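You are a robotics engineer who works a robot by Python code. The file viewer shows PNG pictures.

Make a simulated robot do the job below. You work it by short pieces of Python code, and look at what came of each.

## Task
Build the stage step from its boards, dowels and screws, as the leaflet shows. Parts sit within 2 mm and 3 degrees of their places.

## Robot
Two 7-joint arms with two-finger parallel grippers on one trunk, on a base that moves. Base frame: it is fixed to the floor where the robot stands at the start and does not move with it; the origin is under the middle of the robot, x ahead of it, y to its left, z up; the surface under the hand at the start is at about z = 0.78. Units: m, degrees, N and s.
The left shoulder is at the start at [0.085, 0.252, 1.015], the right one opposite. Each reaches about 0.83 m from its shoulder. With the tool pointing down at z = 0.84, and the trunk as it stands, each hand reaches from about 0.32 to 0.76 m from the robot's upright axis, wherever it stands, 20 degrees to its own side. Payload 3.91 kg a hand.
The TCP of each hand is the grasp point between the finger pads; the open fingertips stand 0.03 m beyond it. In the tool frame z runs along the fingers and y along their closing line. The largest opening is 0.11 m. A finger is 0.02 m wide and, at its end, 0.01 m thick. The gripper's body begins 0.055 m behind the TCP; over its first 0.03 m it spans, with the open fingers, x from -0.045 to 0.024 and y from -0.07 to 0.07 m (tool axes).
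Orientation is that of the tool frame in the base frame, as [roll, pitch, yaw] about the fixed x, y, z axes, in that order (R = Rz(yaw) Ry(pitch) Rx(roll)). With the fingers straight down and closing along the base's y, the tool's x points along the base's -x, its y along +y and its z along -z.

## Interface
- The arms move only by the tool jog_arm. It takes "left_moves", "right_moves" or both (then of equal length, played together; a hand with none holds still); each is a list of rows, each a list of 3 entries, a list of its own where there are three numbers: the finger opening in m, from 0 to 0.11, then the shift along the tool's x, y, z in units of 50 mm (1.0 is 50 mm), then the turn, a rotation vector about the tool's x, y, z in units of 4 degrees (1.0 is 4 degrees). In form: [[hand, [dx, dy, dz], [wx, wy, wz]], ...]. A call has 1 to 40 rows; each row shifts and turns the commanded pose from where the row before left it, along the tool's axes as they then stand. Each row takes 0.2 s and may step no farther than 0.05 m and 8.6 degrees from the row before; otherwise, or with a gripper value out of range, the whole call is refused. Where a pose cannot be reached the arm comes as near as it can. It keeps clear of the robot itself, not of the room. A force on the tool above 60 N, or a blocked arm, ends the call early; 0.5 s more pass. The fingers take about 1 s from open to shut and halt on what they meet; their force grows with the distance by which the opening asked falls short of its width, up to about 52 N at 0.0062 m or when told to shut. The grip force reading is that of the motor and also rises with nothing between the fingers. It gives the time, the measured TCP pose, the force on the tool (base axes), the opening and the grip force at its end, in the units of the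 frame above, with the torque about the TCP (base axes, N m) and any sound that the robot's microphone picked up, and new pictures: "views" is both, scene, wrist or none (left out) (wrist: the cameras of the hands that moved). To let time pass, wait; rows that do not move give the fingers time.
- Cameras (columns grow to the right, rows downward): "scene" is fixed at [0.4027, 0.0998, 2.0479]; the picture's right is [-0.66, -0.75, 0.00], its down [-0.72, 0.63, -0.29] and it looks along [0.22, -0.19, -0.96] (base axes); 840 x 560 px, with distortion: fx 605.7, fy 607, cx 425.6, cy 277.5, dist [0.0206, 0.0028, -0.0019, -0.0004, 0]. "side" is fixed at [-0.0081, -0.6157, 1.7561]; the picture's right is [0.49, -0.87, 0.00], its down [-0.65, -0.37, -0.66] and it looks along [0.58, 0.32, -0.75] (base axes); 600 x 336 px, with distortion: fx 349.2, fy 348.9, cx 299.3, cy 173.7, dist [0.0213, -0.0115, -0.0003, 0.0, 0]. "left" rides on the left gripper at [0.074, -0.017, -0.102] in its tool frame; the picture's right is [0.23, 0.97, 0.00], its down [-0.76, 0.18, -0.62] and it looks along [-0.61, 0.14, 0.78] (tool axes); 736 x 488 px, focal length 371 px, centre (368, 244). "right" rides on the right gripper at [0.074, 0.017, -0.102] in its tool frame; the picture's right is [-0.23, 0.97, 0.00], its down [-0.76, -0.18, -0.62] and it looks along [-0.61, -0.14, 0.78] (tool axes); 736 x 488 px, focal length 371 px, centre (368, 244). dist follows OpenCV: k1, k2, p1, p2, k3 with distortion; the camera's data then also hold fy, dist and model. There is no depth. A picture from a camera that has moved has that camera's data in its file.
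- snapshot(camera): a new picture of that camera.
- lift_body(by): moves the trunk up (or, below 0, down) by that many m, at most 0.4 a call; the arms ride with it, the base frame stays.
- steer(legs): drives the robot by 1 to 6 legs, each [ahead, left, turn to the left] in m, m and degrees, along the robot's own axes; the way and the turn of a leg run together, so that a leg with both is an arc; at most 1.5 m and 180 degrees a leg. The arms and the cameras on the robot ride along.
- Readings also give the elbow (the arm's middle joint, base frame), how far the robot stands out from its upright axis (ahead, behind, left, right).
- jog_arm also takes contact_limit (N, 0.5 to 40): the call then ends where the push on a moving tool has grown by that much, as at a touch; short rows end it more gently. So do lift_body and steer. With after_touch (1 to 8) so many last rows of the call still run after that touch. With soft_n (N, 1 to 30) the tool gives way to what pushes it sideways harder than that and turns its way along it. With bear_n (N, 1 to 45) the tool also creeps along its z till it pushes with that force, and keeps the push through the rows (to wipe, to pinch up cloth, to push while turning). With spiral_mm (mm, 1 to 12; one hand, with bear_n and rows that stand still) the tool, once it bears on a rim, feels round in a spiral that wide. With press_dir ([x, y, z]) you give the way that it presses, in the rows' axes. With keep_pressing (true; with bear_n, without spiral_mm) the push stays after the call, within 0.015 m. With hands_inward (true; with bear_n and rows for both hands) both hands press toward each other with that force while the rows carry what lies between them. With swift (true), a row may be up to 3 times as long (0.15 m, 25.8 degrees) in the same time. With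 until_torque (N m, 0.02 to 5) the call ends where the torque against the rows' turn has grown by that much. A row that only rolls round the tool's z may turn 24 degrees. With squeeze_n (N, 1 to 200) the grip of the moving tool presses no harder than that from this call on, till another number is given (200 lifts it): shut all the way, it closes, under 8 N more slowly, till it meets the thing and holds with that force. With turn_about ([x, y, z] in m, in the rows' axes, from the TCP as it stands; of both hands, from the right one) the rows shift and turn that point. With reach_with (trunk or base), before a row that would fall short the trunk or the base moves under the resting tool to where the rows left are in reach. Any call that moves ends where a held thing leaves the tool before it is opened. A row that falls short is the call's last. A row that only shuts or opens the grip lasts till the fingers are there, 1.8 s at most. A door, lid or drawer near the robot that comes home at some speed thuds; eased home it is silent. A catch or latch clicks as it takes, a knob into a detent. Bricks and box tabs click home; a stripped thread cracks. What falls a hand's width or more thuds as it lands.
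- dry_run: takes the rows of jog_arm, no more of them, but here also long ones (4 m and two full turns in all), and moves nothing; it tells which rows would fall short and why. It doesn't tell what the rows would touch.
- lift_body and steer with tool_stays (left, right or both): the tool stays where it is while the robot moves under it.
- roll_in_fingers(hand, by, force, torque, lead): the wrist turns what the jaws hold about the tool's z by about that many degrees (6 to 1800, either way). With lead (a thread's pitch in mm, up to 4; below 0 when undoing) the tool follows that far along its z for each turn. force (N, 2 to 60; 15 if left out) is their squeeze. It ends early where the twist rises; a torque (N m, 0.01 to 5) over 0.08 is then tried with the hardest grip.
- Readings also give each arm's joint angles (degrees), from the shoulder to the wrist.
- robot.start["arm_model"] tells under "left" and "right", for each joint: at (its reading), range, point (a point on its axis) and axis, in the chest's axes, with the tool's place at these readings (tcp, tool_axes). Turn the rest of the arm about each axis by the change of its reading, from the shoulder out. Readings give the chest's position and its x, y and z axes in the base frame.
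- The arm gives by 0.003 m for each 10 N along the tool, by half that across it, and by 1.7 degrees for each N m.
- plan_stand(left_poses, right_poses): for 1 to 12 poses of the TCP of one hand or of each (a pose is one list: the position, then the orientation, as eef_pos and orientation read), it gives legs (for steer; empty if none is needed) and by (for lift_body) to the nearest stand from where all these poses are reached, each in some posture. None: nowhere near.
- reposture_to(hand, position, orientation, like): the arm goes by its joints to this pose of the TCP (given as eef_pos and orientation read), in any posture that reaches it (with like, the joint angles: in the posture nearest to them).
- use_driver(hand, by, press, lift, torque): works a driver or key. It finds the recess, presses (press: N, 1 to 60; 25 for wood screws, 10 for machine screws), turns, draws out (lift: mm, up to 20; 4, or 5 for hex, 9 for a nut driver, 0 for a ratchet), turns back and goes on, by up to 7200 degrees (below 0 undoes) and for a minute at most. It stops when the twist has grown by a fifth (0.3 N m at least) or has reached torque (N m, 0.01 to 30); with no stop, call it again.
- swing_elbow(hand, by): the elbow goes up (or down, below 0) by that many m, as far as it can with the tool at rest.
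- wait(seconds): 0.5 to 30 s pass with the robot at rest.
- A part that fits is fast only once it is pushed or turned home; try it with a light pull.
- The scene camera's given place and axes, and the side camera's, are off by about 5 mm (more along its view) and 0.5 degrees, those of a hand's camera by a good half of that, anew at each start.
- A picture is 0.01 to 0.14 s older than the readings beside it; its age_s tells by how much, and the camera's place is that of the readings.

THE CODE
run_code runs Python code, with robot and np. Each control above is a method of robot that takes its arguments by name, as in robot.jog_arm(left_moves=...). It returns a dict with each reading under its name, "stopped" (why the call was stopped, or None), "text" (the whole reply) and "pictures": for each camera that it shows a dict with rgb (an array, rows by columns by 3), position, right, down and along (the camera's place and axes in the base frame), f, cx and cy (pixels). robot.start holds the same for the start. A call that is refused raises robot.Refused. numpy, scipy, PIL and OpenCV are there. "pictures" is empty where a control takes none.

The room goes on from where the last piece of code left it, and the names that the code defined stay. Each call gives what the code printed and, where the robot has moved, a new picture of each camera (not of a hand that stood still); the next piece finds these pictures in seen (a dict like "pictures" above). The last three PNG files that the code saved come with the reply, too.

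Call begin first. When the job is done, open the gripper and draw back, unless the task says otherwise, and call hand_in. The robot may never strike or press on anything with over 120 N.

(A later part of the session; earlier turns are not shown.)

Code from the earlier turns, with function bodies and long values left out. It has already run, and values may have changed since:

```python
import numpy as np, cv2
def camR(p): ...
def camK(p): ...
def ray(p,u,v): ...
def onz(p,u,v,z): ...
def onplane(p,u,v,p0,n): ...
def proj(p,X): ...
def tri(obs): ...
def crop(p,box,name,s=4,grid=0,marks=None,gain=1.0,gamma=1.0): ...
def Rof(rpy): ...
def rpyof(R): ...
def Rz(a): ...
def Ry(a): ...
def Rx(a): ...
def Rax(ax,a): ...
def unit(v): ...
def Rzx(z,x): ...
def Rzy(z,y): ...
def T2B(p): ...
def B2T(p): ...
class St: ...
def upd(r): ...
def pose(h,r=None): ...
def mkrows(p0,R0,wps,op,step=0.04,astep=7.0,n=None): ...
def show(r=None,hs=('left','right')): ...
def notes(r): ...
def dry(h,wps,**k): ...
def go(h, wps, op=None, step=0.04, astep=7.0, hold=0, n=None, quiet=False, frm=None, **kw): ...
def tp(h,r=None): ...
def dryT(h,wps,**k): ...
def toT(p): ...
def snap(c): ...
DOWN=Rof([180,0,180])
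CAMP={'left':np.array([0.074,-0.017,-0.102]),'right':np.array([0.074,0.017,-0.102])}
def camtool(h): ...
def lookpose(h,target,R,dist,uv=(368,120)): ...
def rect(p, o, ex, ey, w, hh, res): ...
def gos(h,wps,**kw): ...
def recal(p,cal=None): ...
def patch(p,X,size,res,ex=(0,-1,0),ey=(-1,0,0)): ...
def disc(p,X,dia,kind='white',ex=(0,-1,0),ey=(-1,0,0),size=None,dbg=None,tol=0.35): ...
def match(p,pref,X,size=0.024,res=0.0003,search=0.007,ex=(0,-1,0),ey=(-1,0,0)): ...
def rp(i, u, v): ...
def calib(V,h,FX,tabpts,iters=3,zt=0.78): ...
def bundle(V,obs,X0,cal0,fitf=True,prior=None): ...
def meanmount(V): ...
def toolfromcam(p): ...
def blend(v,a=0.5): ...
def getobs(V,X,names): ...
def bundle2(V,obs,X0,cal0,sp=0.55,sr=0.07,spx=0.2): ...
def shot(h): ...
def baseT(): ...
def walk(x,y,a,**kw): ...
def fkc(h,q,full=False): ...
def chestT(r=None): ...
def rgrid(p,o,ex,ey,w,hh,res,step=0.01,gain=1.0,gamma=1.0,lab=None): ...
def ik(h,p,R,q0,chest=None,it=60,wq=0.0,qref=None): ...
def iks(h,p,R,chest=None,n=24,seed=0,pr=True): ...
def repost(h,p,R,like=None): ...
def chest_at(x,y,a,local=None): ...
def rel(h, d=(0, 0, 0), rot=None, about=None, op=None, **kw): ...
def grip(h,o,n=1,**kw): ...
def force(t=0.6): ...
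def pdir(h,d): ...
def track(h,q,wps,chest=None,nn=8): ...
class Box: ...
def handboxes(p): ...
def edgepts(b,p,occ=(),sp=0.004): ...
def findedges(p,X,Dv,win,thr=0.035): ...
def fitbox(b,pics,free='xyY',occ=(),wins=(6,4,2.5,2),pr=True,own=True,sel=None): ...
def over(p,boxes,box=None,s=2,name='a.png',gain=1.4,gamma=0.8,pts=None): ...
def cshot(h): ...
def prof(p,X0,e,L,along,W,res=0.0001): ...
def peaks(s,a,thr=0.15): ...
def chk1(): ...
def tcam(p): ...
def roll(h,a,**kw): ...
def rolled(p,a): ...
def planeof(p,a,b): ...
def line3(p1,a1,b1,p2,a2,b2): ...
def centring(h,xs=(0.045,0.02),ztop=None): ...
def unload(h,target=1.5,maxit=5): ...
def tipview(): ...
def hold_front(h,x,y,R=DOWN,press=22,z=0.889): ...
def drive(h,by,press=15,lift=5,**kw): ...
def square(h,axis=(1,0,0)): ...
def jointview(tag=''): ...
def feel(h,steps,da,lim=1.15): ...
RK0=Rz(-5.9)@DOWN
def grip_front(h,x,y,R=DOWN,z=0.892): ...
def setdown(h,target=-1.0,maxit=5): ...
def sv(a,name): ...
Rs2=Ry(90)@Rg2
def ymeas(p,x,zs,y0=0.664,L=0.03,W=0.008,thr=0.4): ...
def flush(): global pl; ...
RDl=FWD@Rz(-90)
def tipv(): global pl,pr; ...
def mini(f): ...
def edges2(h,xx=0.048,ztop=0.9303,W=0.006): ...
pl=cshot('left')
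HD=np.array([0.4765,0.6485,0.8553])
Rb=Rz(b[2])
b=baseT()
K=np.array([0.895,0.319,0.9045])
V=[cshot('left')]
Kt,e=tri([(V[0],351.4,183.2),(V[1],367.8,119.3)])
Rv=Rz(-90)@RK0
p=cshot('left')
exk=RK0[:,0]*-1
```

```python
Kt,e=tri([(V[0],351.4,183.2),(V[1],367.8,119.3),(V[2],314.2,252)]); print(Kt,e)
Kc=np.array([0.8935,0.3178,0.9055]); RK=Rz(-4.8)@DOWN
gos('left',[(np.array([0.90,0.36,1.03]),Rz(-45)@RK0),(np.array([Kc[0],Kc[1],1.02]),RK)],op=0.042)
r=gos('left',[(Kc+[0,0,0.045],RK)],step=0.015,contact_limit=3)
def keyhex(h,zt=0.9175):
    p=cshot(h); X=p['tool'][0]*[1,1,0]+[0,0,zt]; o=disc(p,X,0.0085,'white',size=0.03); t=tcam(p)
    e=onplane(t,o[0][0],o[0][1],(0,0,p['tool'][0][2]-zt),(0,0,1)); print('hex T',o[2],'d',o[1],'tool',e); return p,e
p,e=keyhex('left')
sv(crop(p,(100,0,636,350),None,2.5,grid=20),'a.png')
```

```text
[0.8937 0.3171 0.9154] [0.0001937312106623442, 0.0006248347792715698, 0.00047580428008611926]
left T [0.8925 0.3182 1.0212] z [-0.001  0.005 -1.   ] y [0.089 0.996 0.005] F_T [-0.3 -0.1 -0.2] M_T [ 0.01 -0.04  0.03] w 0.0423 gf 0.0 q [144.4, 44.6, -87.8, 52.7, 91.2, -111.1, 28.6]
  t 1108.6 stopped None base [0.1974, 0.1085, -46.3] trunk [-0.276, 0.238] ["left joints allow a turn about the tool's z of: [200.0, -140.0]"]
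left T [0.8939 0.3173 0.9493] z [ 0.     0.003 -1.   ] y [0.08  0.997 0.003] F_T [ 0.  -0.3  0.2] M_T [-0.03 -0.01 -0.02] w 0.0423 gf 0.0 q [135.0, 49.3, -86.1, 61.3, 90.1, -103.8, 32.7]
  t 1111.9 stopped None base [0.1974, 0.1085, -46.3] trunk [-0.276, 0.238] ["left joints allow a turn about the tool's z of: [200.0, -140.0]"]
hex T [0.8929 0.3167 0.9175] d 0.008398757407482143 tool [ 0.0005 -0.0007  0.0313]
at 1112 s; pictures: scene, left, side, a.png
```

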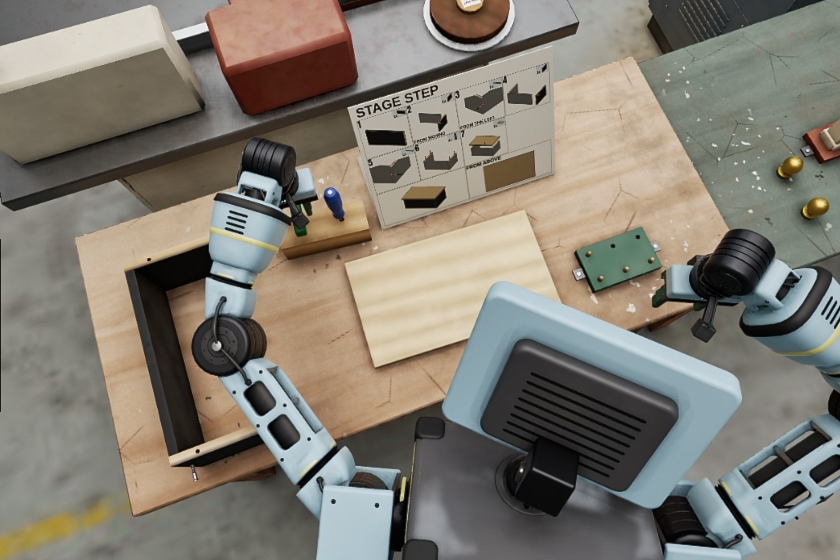

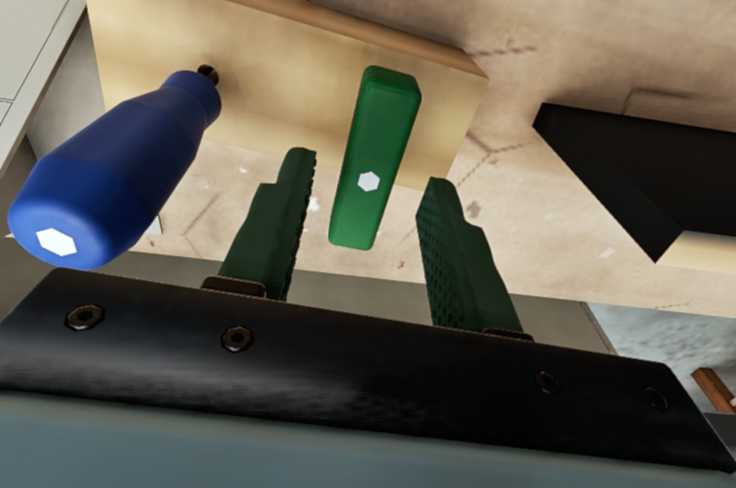

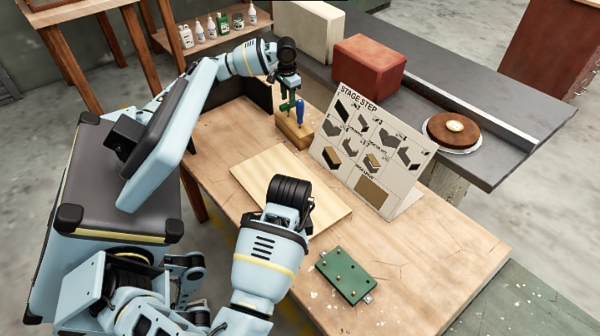

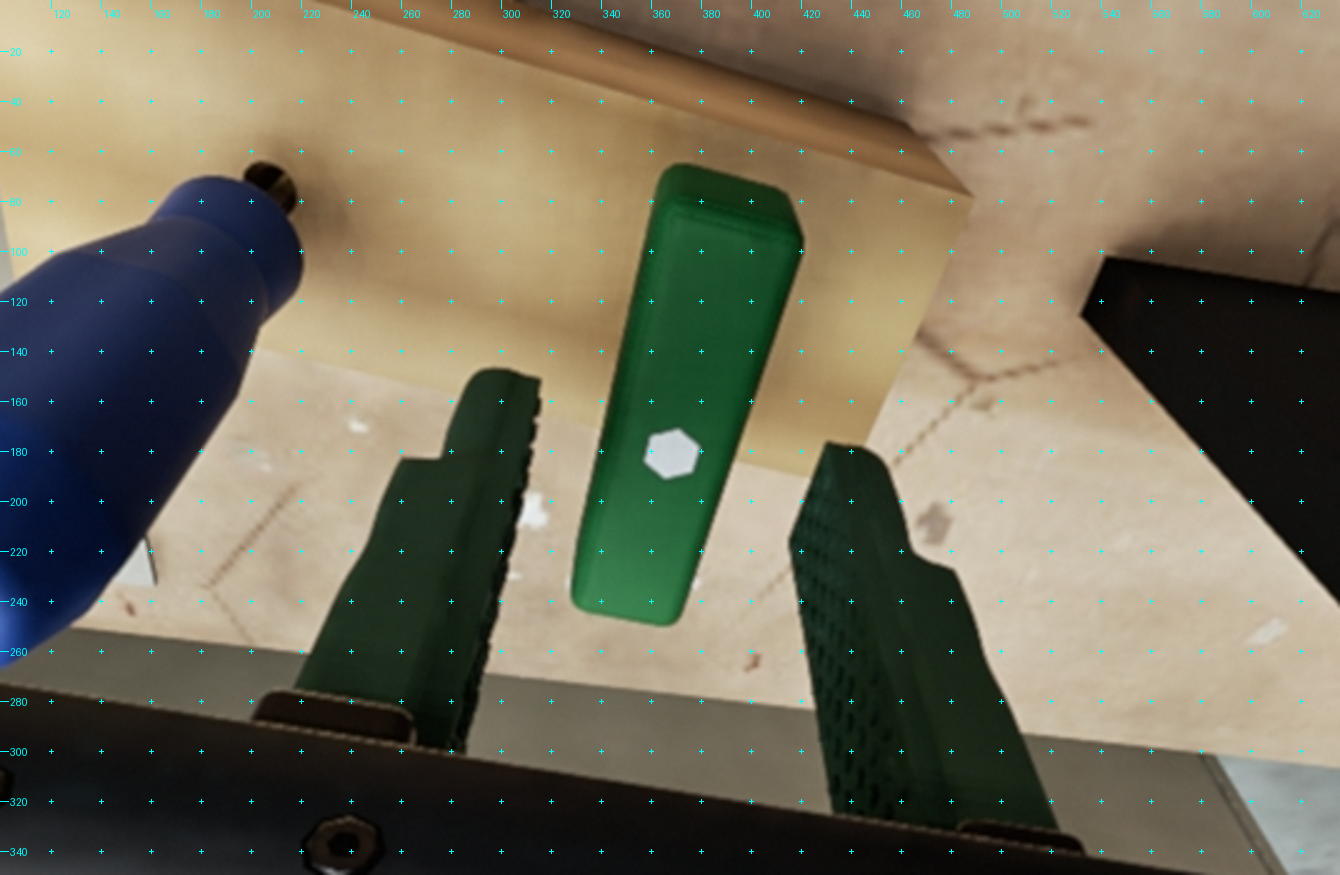

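```python
t=tcam(p); print('rail corners',onplane(t,57,267,(0,0,-0.055),(0,0,1)),onplane(t,668,364,(0,0,-0.055),(0,0,1)))
print('blue',onz(p,56,242,0.975), tri([(p,56,242),(V[1],163.4,137.8)]))
p1=p; o1=disc(p1,Kc*[1,1,0]+[0,0,0.9175],0.0085,'white',size=0.03)
r=gos('left',[(np.array([0.8935,0.3175,0.906]),RK)],step=0.008,contact_limit=2.5)
p,e=keyhex('left')
o2=disc(p,Kc*[1,1,0]+[0,0,0.9175],0.0085,'white',size=0.03)
print(tri([(p1,*o1[0]),(p,*o2[0]),(V[1],367.8,119.3),(V[2],314.2,252)]))
sv(crop(p,(0,0,636,350),None,2.2,grid=20),'a.png')
```

```text
rail corners [ 0.0214 -0.0559 -0.055 ] [ 0.0215  0.0561 -0.055 ]
blue [0.8895 0.2379 0.975 ] (array([0.8876, 0.2393, 0.9768]), [0.00030355227168218636, 0.0003035522716820233])
left T [0.8924 0.3179 0.9069] z [-0.    -0.003 -1.   ] y [ 0.082  0.997 -0.003] F_T [-0.2 -0.3 -0.1] M_T [-0.02 -0.03 -0.03] w 0.0423 gf 0.0 q [130.2, 51.1, -85.6, 64.1, 89.6, -99.5, 33.6]
  t 1114.1 stopped None base [0.1974, 0.1085, -46.3] trunk [-0.281, 0.233] ["left joints allow a turn about the tool's z of: [200.0, -130.0]"]
hex T [0.8925 0.3169 0.9175] d 0.008374626149176145 tool [ 0.0002 -0.0017 -0.0107]
(array([0.8937, 0.317 , 0.9156]), [0.00023248104822085053, 0.00025887123401804337, 0.0007512193975495194, 0.00037319921204001044])
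at 1114 s; pictures: scene, left, side, a.png
```

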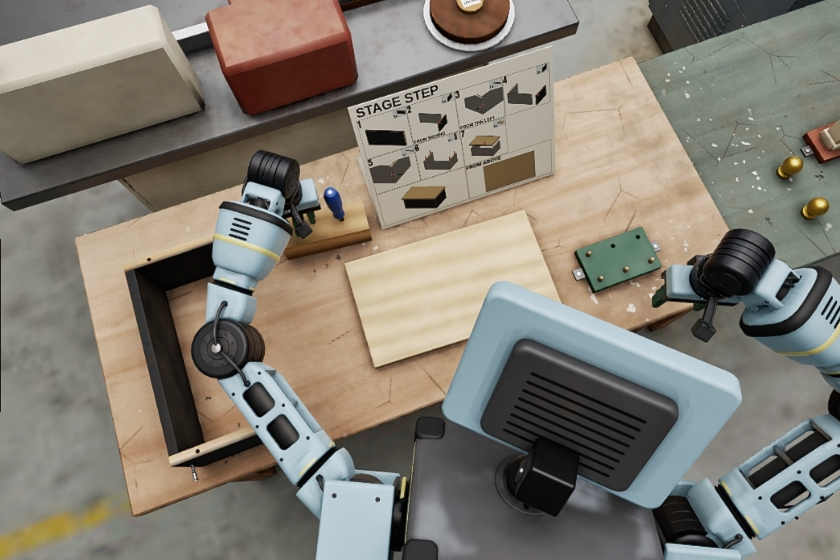

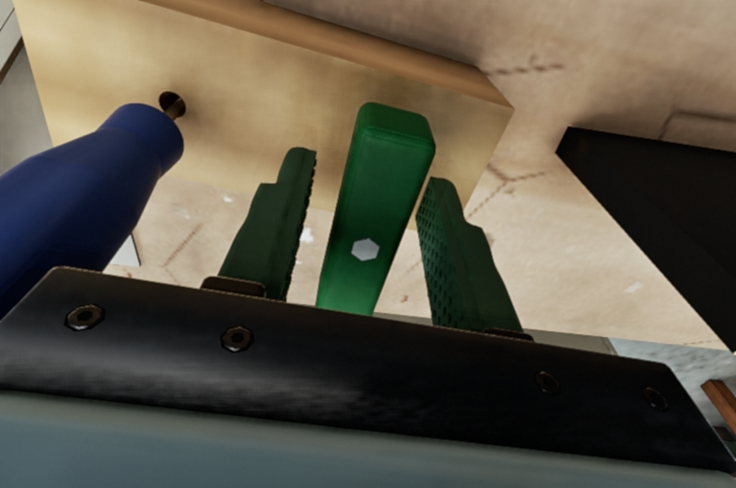

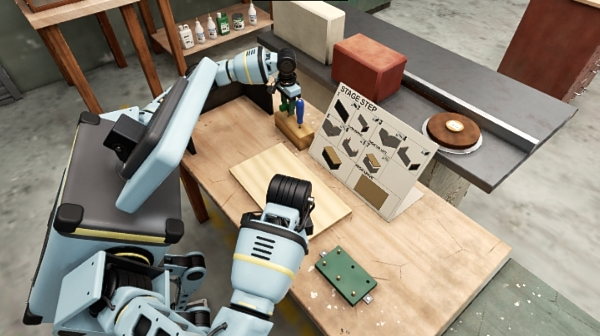

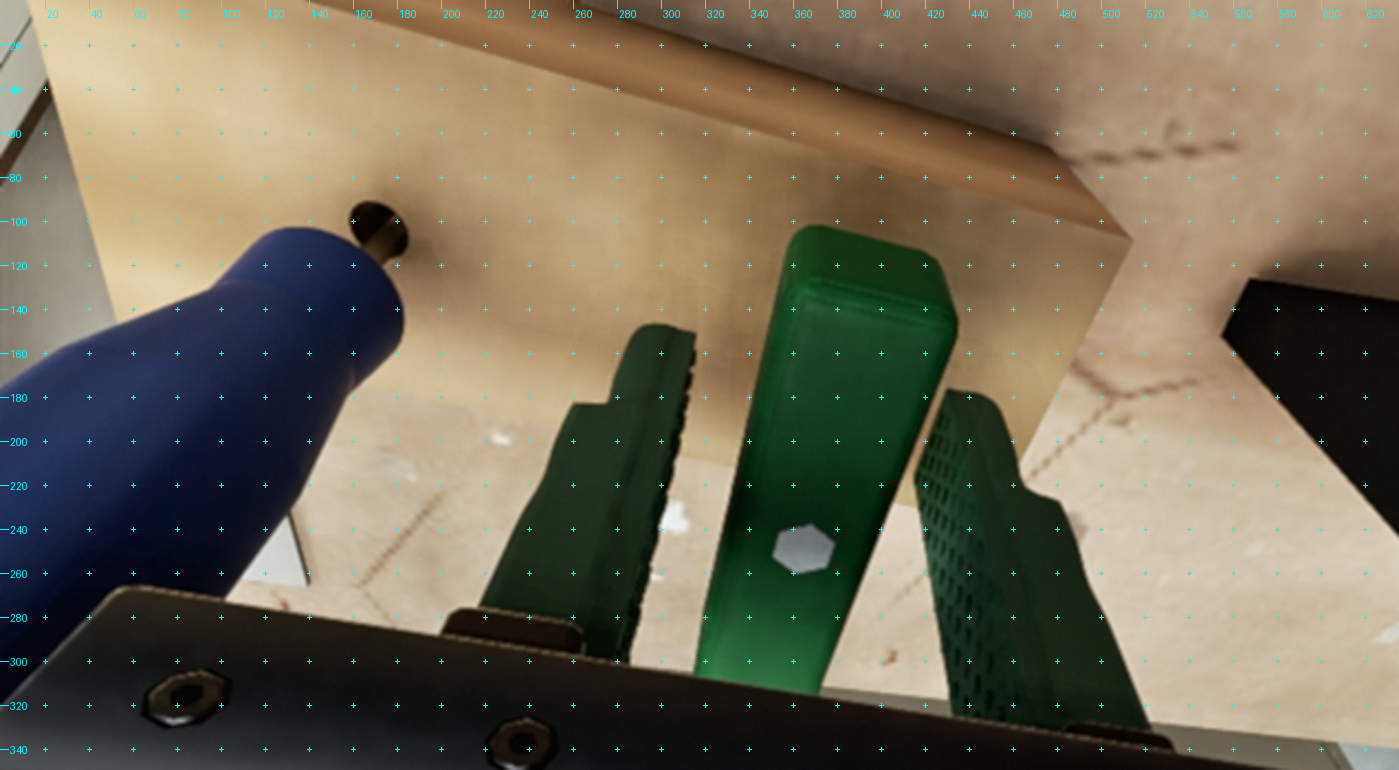

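```python
rel('left',(0.0012,-0.0004,-0.0007),quiet=True)
p,e=keyhex('left',0.916)
grip('left',0.026,n=3); grip('left',0.0,n=2,squeeze_n=200); force()
p,e=keyhex('left',0.916)
KP=tp('left'); print(KP[0])
r=rel('left',(0,0,0.075),step=0.01,contact_limit=5); force()
if not r['stopped']:
    r=rel('left',(0,0,0.08),step=0.03)
p=cshot('left'); sv(crop(p,(200,0,536,350),None,3,grid=20),'a.png')
```

```text
hex T [0.8932 0.3174 0.916 ] d 0.008446813108639187 tool [ 0.0003 -0.0014 -0.0105]
left T [0.8942 0.3181 0.9047] z [ 0.003 -0.005 -1.   ] y [ 0.08   0.997 -0.005] F_T [-0.3 -0.8 -0.7] M_T [ 0.07 -0.02  0.03] w 0.0261 gf 0.1 q [130.1, 51.1, -85.5, 64.1, 89.4, -99.0, 33.5]
  t 1115.9 stopped None base [0.1974, 0.1085, -46.3] trunk [-0.281, 0.233] ['left_mean force: [-0.04, 0.09, 0.05]', 'right_mean force: [-0.05, -0.08, -0.13]', "left joints allow a turn about the tool's z of: [200.0, -130.0]"]
left T [0.8943 0.3182 0.9048] z [ 0.003 -0.005 -1.   ] y [ 0.08   0.997 -0.005] F_T [ 1.1  0.3 -0.5] M_T [-0.03  0.04 -0.05] w 0.0213 gf 51.9 q [130.1, 51.1, -85.5, 64.1, 89.4, -99.0, 33.5]
  t 1116.7 stopped None base [0.1974, 0.1085, -46.3] trunk [-0.281, 0.233] ['left_mean force: [-0.17, 0.14, 0.05]', 'right_mean force: [-0.2, -0.29, 0.02]', "left joints allow a turn about the tool's z of: [200.0, -130.0]"]
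left F [-0.1  0.   0.3] M [-0.03  0.01  0.  ] right F [ 0.1  0.  -0.2] M [ 0.01  0.03 -0.01]
hex T [0.8934 0.3173 0.916 ] d 0.008420634905882372 tool [ 0.0006 -0.0005 -0.0104]
[0.8942 0.3182 0.9048]
left T [0.894  0.3176 0.981 ] z [ 0.003 -0.005 -1.   ] y [ 0.08   0.997 -0.005] F_T [ 0.4  0.1 -0.4] M_T [-0.04  0.01  0.01] w 0.0213 gf 52.5 q [139.1, 47.8, -87.6, 58.1, 91.6, -105.9, 31.3]
  t 1120.7 stopped None base [0.1974, 0.1085, -46.3] trunk [-0.281, 0.233] ["left joints allow a turn about the tool's z of: [200.0, -140.0]"]
left F [-0.3 -0.3 -0.8] M [-0.    0.01  0.  ] right F [-0.1  0.1  0. ] M [ 0.02 -0.02  0.  ]
left T [0.893  0.3202 1.0614] z [ 0.005 -0.006 -1.   ] y [ 0.08   0.997 -0.005] F_T [-0.9  0.6 -0.1] M_T [-0.01 -0.    0.02] w 0.0213 gf 52.1 q [146.3, 41.1, -85.7, 45.8, 89.0, -114.3, 25.6]
  t 1122.4 stopped None base [0.1974, 0.1085, -46.3] trunk [-0.275, 0.239] ["left joints allow a turn about the tool's z of: [190.0, -140.0]"]
at 1122 s; pictures: scene, left, side, a.png
```

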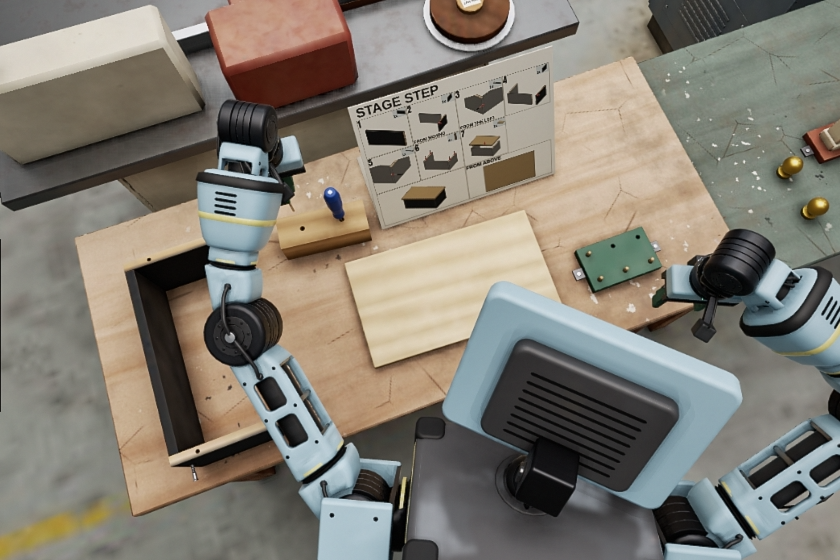

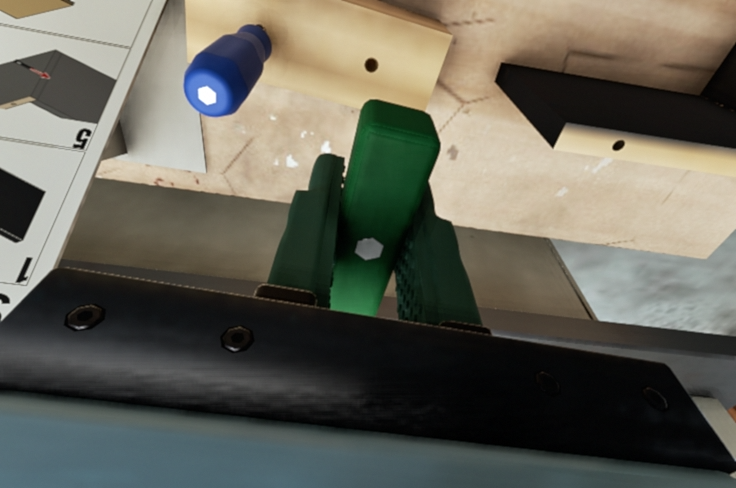

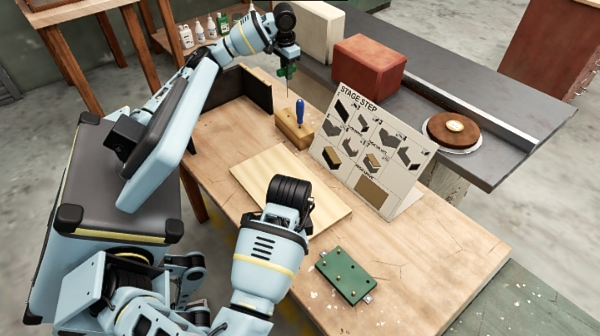

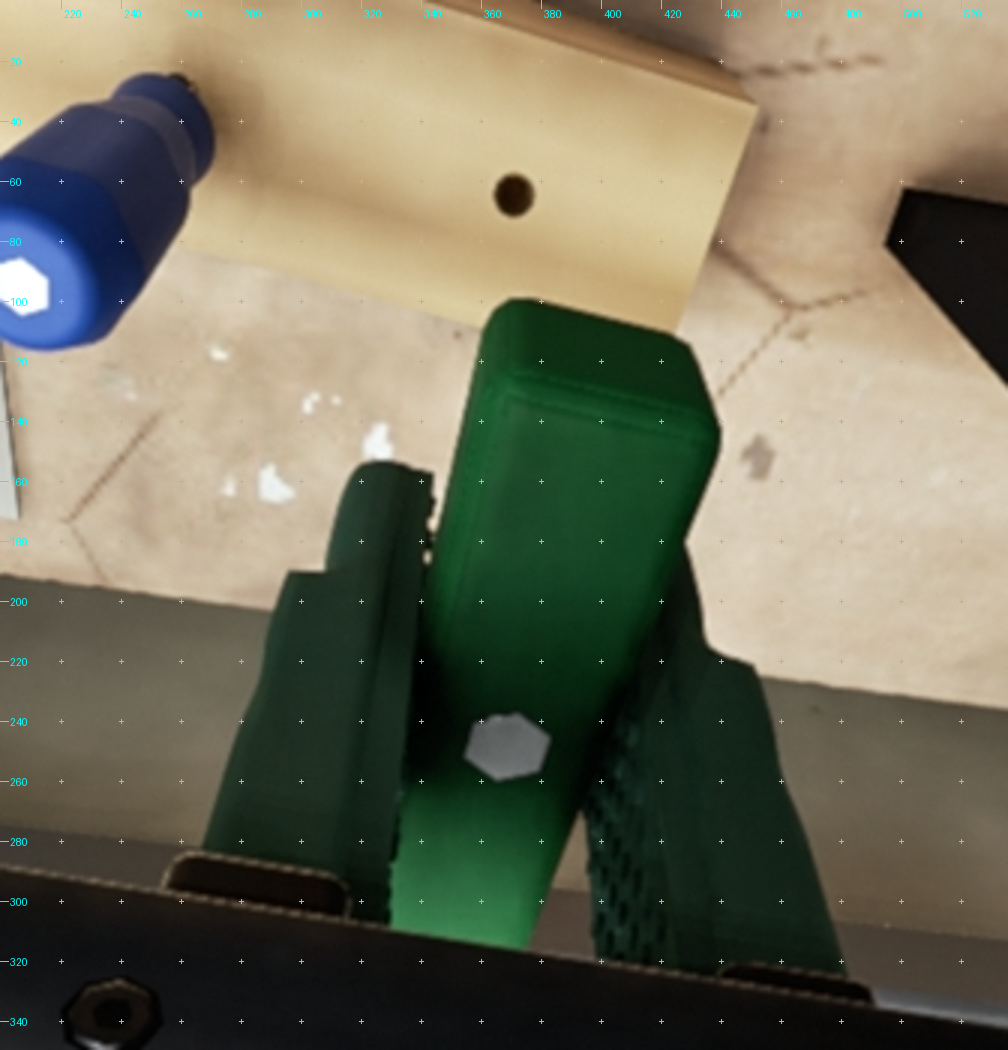

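```python
KHl=onz(p,370.7,64.3,0.8505); print('hole',KHl)
b=baseT(); Rb=Rz(b[2])
gos('left',[(np.array([0.80,0.32,1.09]),RK),(Rb@[0.46,0.24,1.09]+[b[0],b[1],0],Rb@DOWN)])
walk(-0.16,0.24,60)
gos('right',[(np.array([0.36,0.56,1.06]),DOWN)],op=0.06)
b=baseT()
repost('left',np.array([b[0]+0.265,0.655,0.875]),RDl,like=[112,40,-103,123,140,30,24])
```

```text
hole [0.8925 0.3195 0.8505]
left T [0.666  0.1924 1.0901] z [-0.005  0.002 -1.   ] y [ 0.429  0.903 -0.   ] F_T [ 0.8 -0.6 -1. ] M_T [-0.01  0.01  0.  ] w 0.0213 gf 52.1 q [161.2, 45.5, -91.7, 98.5, 120.0, -109.6, 57.6]
  t 1124.5 stopped None base [0.1973, 0.1085, -46.3] trunk [-0.275, 0.239] ["left joints allow a turn about the tool's z of: [230.0, -110.0]"]
base [-0.1604  0.2362 58.8   ] None []
right T [0.3608 0.5596 1.0598] z [-0.     0.002 -1.   ] y [-0.002  1.     0.002] F_T [-0.6  0.7  0.2] M_T [-0.    0.01 -0.01] w 0.0596 gf 0.1 q [159.9, 42.1, -102.2, 83.1, 114.2, -104.4, 100.1]
  t 1132.2 stopped None base [-0.0651, 0.278, 37.8] trunk [-0.274, 0.24] ["right joints allow a turn about the tool's z of: [70.0, -270.0]"]
left T [0.1051 0.6552 0.8743] z [ 1.    -0.002  0.003] y [ 0.003  0.002 -1.   ] F_T [ 0.3  0.9 -0.4] M_T [-0.    0.01 -0.01] w 0.0213 gf 52.1 q [110.7, 41.0, -101.4, 123.5, 138.4, 28.7, 23.4]
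  t 1136.2 stopped None base [-0.0651, 0.278, 37.8] trunk [-0.274, 0.24] []
at 1136 s; pictures: scene, right, left, side
```

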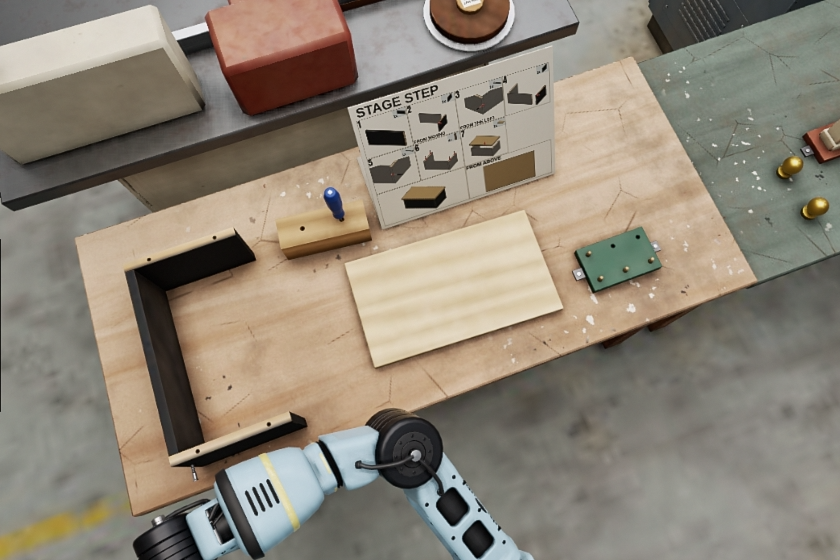

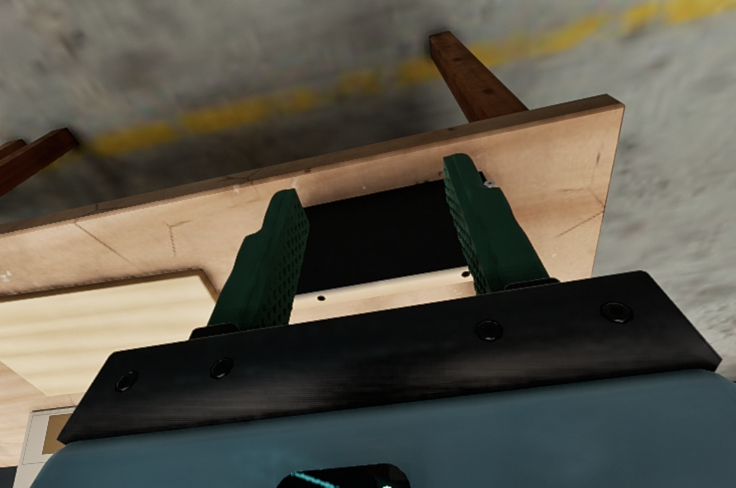

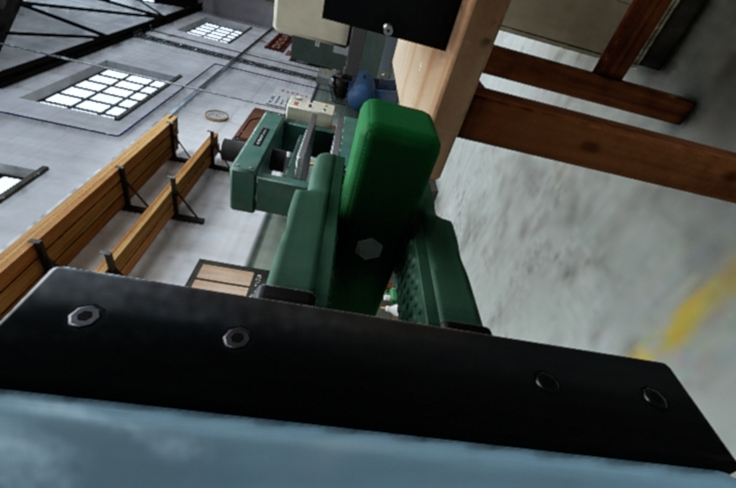

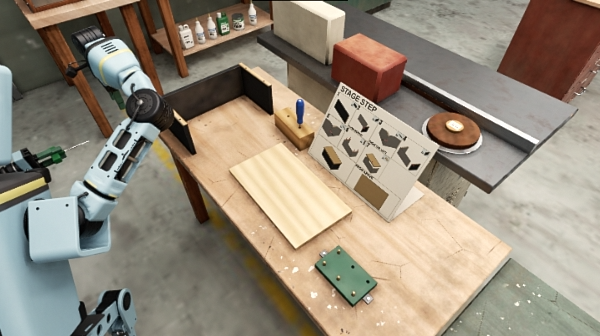

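```python
b=baseT(); walk(0.04,0.235,b[2]); show()
LK=0.117
gos('left',[(np.array([HD[0]-LK-0.015,0.649,0.8555]),Rz(0.3)@RDl)],step=0.02)
gos('right',[(np.array([0.46,0.632,1.0]),DOWN)],op=0.11,step=0.03)
pr=cshot('right'); pl=cshot('left')
sv(rgrid(pr,(0.515,0.675,0.8555),(0,-1,0),(-1,0,0),0.054,0.12,0.00012,step=0.005,gain=1.4,gamma=0.7),'a.png')
sv(crop(pl,(320,60,420,160),None,8,grid=10,gain=2,gamma=0.6),'b.png')
pA=pr
Rw=Rx(25)@Rs2
pp,_=lookpose('right',np.array([0.465,0.649,0.8555]),Rw,0.24,(368,130)); print(pp,pp+Rw@CAMP['right'],dryT('right',[(pp,Rw)]))
```

```text
base [ 0.0333  0.238  59.3   ] None []
left T [0.2988 0.657  0.8742] z [1.    0.002 0.   ] y [ 0.  0. -1.] F_T [-0.3 -0.4 -0.5] M_T [0.   0.05 0.  ] w 0.0213 gf 52.5 q [110.7, 41.0, -101.4, 123.4, 138.3, 28.6, 23.5]
right T [0.5563 0.563  1.0598] z [-0.002  0.002 -1.   ] y [-0.007  1.     0.002] F_T [ 0.7  0.2 -0.2] M_T [ 0.02 -0.   -0.02] w 0.0596 gf 0.0 q [159.9, 42.0, -102.6, 83.1, 114.4, -104.2, 100.0]
  t 1138.4 stopped None base [0.1164, 0.2103, 38.3] trunk [-0.275, 0.239] []
left T [0.3457 0.6482 0.8558] z [1.    0.002 0.   ] y [-0.     0.002 -1.   ] F_T [-1.  -0.3 -0.8] M_T [-0.01  0.03  0.01] w 0.0213 gf 51.5 q [108.4, 32.3, -100.8, 115.4, 138.2, 29.7, 23.0]
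  t 1139.6 stopped None base [0.1168, 0.2102, 38.3] trunk [-0.275, 0.239] ["left joints allow a turn about the tool's z of: [240.0, -190.0]"]
right T [0.4591 0.6304 0.9993] z [ 0.002 -0.003 -1.   ] y [ 0.003  1.    -0.003] F_T [-0.2  0.3 -0.3] M_T [ 0.04 -0.01 -0.01] w 0.11 gf 0.1 q [153.4, 29.9, -102.2, 85.9, 114.2, -94.6, 113.5]
  t 1141.0 stopped None base [0.1169, 0.2102, 38.3] trunk [-0.275, 0.239] ["right joints allow a turn about the tool's z of: [60.0, -290.0]"]
[0.4598 0.5863 0.9585] [0.4428 0.4761 1.0197] every row is in reach
at 1141 s; pictures: scene, right, left, side, a.png, b.png
```

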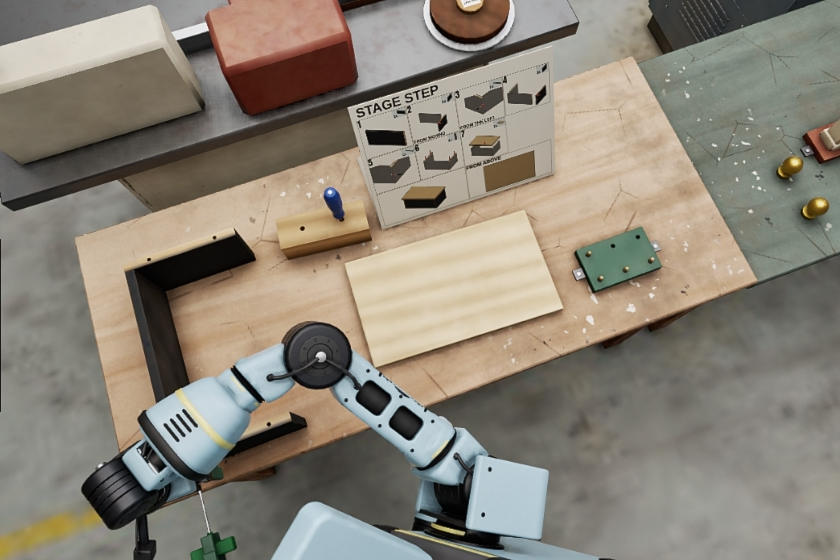

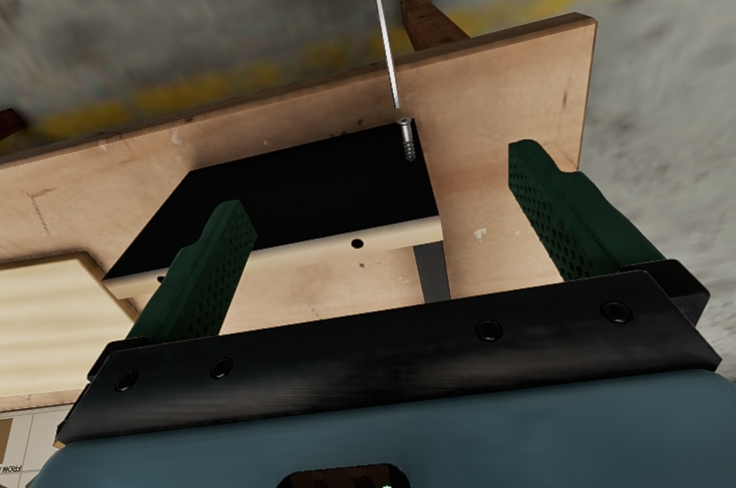

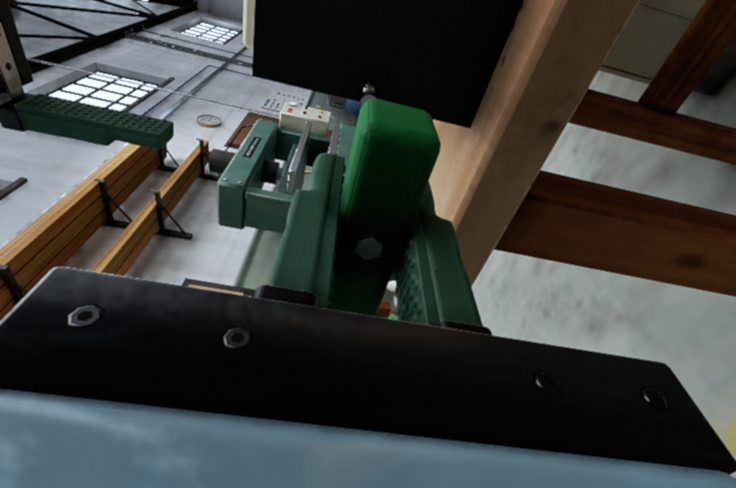

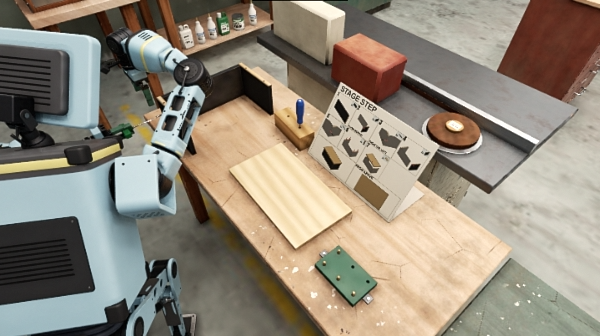

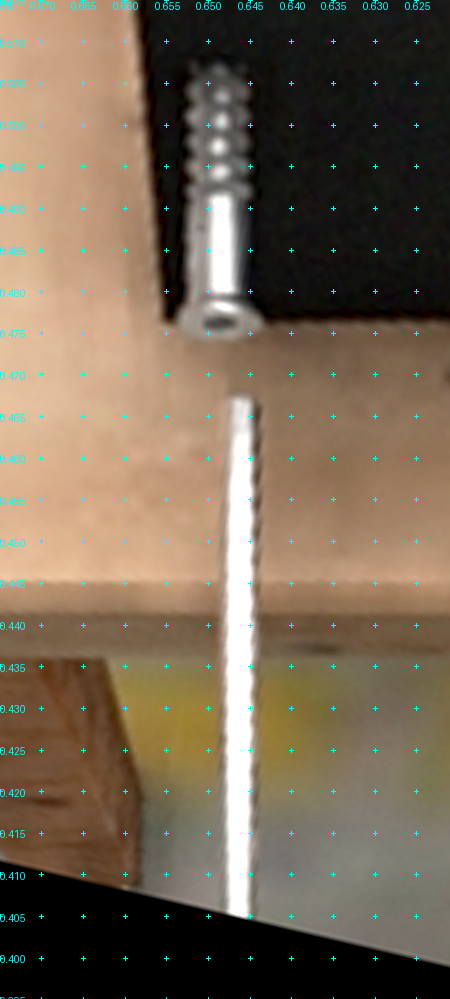

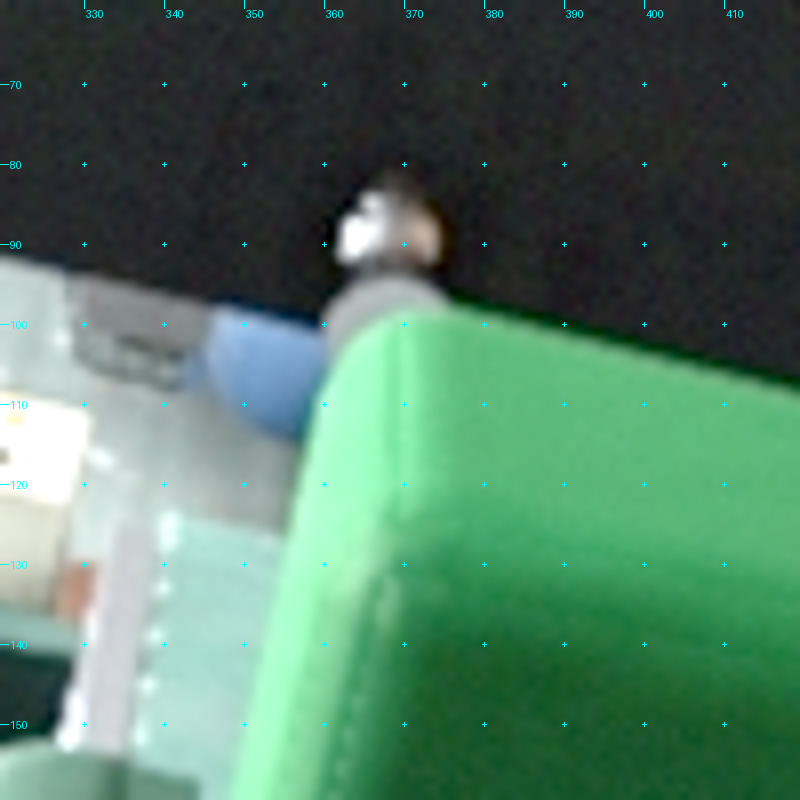

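```python
def keytip(tag='',name='a.png'):
    global pr
    pr=cshot('right'); out=[]
    for x in(0.46,0.44,0.415):
        s,a=prof(pr,np.array([x,0.648,0.8555]),(0,1,0),0.016,(1,0,0),0.006); pk=[u for u,g in peaks(s,a,2.5)]
        out.append((x,[round(0.648+u,4) for u in pk]))
    s,a=prof(pr,np.array([0.487,0.648,0.8555]),(0,1,0),0.016,(1,0,0),0.006)
    print(tag,out,'screw',[(round(0.648+u,4),g) for u,g in peaks(s,a,1.5)])
    return rgrid(pr,(0.515,0.665,0.8555),(0,-1,0),(-1,0,0),0.034,0.12,0.00012,step=0.005,gain=1.2,gamma=0.7)
rel('left',(0.0,0.0028,0.001)); ims=[keytip('0')]
pl=cshot('left'); c0=np.array(crop(pl,(340,70,400,130),None,8,grid=10,gain=2,gamma=0.6))
roll('left',90); show(hs=('left',)); ims.append(keytip('90'))
pl=cshot('left'); c1=np.array(crop(pl,(340,70,400,130),None,8,grid=10,gain=2,gamma=0.6))
roll('left',-90); show(hs=('left',)); ims.append(keytip('0'))
sv(np.hstack([np.array(i) for i in ims]),'a.png'); sv(np.hstack([c0,c1]),'b.png')
```

```text
left T [0.3462 0.6519 0.8566] z [1.    0.002 0.   ] y [ 0.  0. -1.] F_T [-0.8 -0.3 -0.4] M_T [ 0.02  0.02 -0.02] w 0.0213 gf 52.0 q [108.5, 32.7, -100.5, 115.4, 138.2, 29.2, 23.3]
  t 1141.5 stopped None base [0.1169, 0.2102, 38.3] trunk [-0.275, 0.239] ["left joints allow a turn about the tool's z of: [240.0, -190.0]"]
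0 [(0.46, [0.6469, 0.6481, 0.6506]), (0.44, [0.6481, 0.6509]), (0.415, [0.6472, 0.6483, 0.6509])] screw [(0.6473, 19.8), (0.6496, 17.82), (0.6512, 1.96), (0.6524, 11.16)]
left T [0.3464 0.6519 0.8566] z [1.    0.009 0.   ] y [-0.009  1.     0.003] F_T [ 1.  -1.  -0.9] M_T [-0.02 -0.01  0.01] w 0.0213 gf 51.4 q [130.4, 23.6, -126.9, 115.1, 130.5, 46.7, -40.9]
  t 1143.2 stopped None base [0.1168, 0.2102, 38.3] trunk [-0.275, 0.239] ['left_mean force: [-0.01, 0.25, -0.86]', 'right_mean force: [0.22, -0.1, -0.14]', "left joints allow a turn about the tool's z of: [150.0, -280.0]"]
90 [(0.46, [0.6501, 0.6515, 0.6526, 0.6539]), (0.44, [0.6499, 0.6514, 0.6524, 0.6541]), (0.415, [0.6496, 0.6511, 0.6521, 0.6538])] screw [(0.6473, 21.1), (0.6497, 17.43), (0.6526, 12.57)]
left T [0.3471 0.6531 0.8577] z [1.    0.007 0.   ] y [ 0.  0. -1.] F_T [-0.4 -0.   0.4] M_T [ 0.06  0.04 -0.01] w 0.0213 gf 51.6 q [109.0, 32.4, -101.1, 115.2, 138.3, 29.7, 23.6]
  t 1145.2 stopped None base [0.1169, 0.2102, 38.3] trunk [-0.275, 0.239] ['left_mean force: [-0.03, -0.12, -0.62]', 'right_mean force: [0.16, 0.06, 0.18]', "left joints allow a turn about the tool's z of: [240.0, -180.0]"]
0 [(0.46, [0.6481, 0.6492, 0.6517, 0.653]), (0.44, [0.6492, 0.6519]), (0.415, [0.6492, 0.6518])] screw [(0.6469, 18.29), (0.6492, 15.08), (0.6508, 1.98), (0.6521, 12.58), (0.6556, 6.09)]
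at 1145 s; pictures: scene, left, side, a.png, b.png
```

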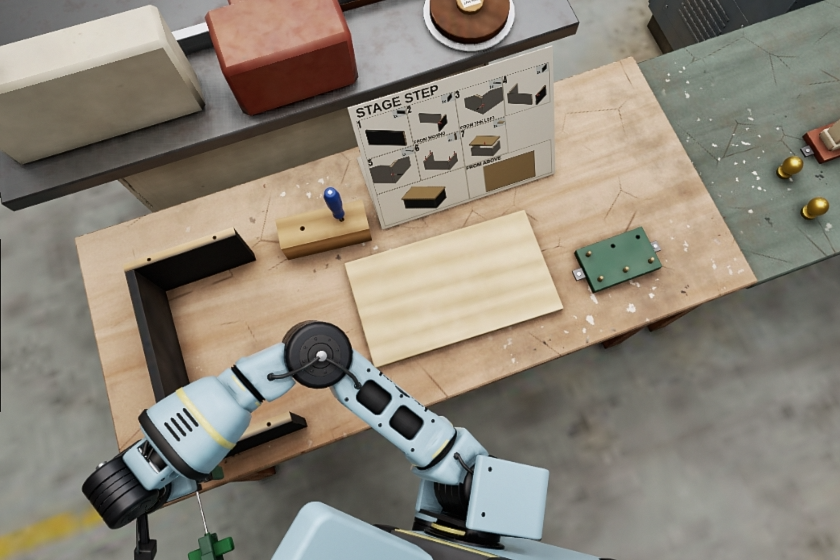

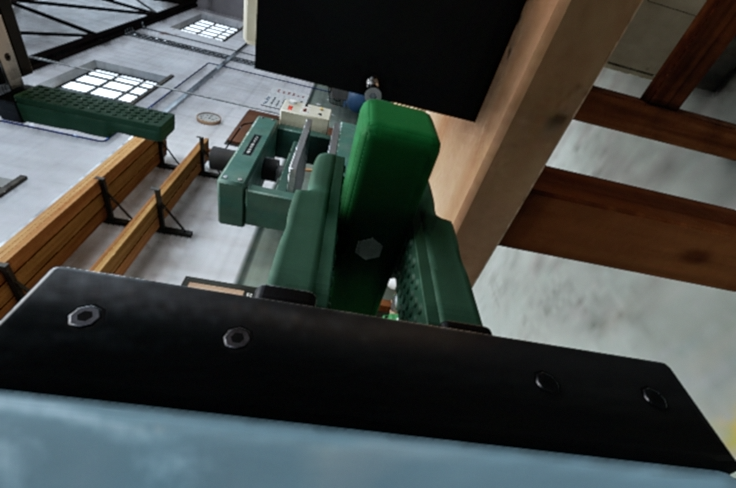

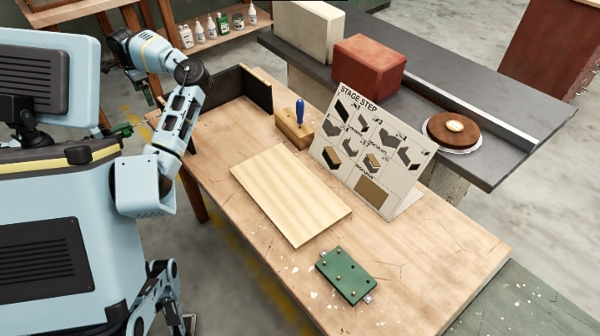

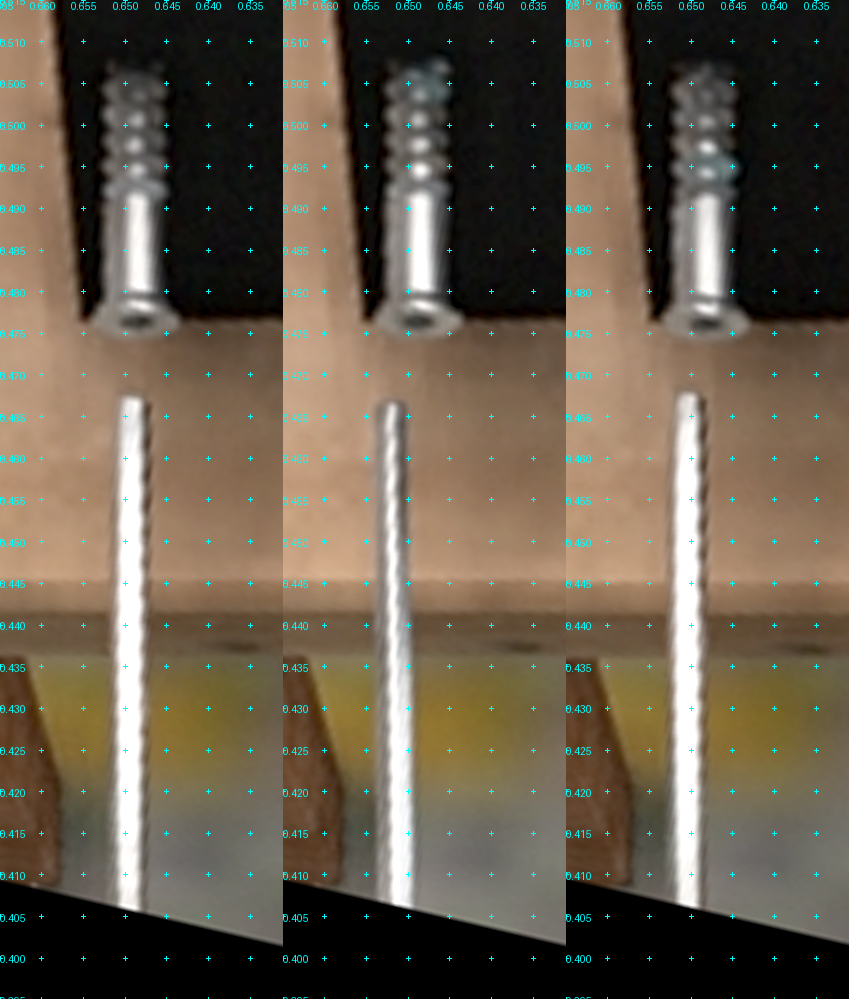

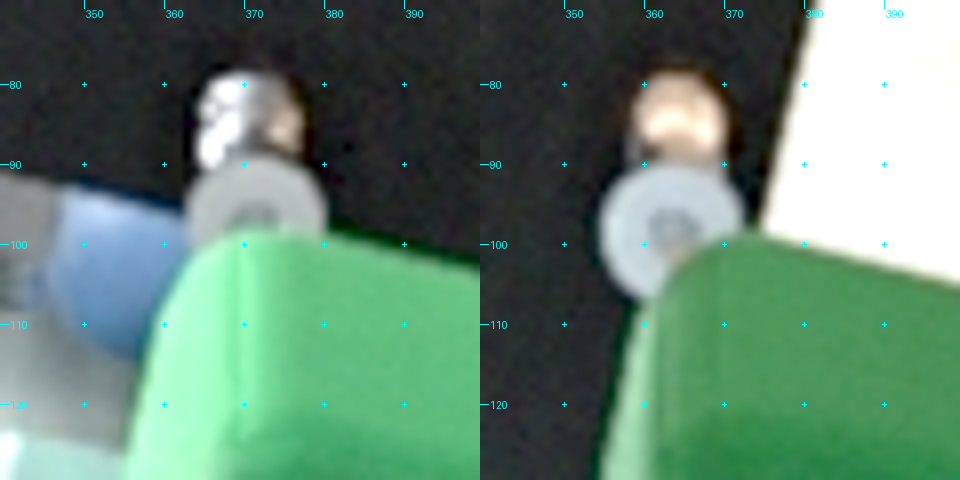

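```python
pl=cshot('left'); t=tcam(pl)
for uv in((371.5,97.3),(363.4,98.5)): print(onplane(t,*uv,(0,0,0.129),(0,0,1)))
sv(crop(pl,(340,70,400,130),None,8,grid=10,gain=2,gamma=0.6),'b.png')
rel('left',(0.002,-0.0016,-0.0018)); im=keytip('0'); sv(im,'a.png')
pl=cshot('left'); sv(crop(pl,(340,70,400,130),None,8,grid=10,gain=2,gamma=0.6),'c.png')
```

```text
[0.0027 0.0005 0.129 ]
[ 0.0009 -0.004   0.129 ]
left T [0.3484 0.6498 0.8555] z [1.    0.007 0.   ] y [-0.     0.002 -1.   ] F_T [ 0.3  0.6 -0.1] M_T [ 0.    0.02 -0.01] w 0.0213 gf 52.3 q [108.9, 32.0, -101.1, 115.1, 138.3, 30.0, 23.4]
  t 1145.9 stopped None base [0.1169, 0.2102, 38.3] trunk [-0.275, 0.239] ["left joints allow a turn about the tool's z of: [240.0, -190.0]"]
0 [(0.46, [0.6462, 0.6474, 0.6498, 0.6511]), (0.44, [0.6473, 0.65]), (0.415, [0.6462, 0.6473, 0.6498])] screw [(0.6469, 19.06), (0.6493, 16.72), (0.6509, 2.4), (0.6521, 12.4), (0.6556, 6.75)]
at 1146 s; pictures: scene, side, b.png, a.png, c.png
```

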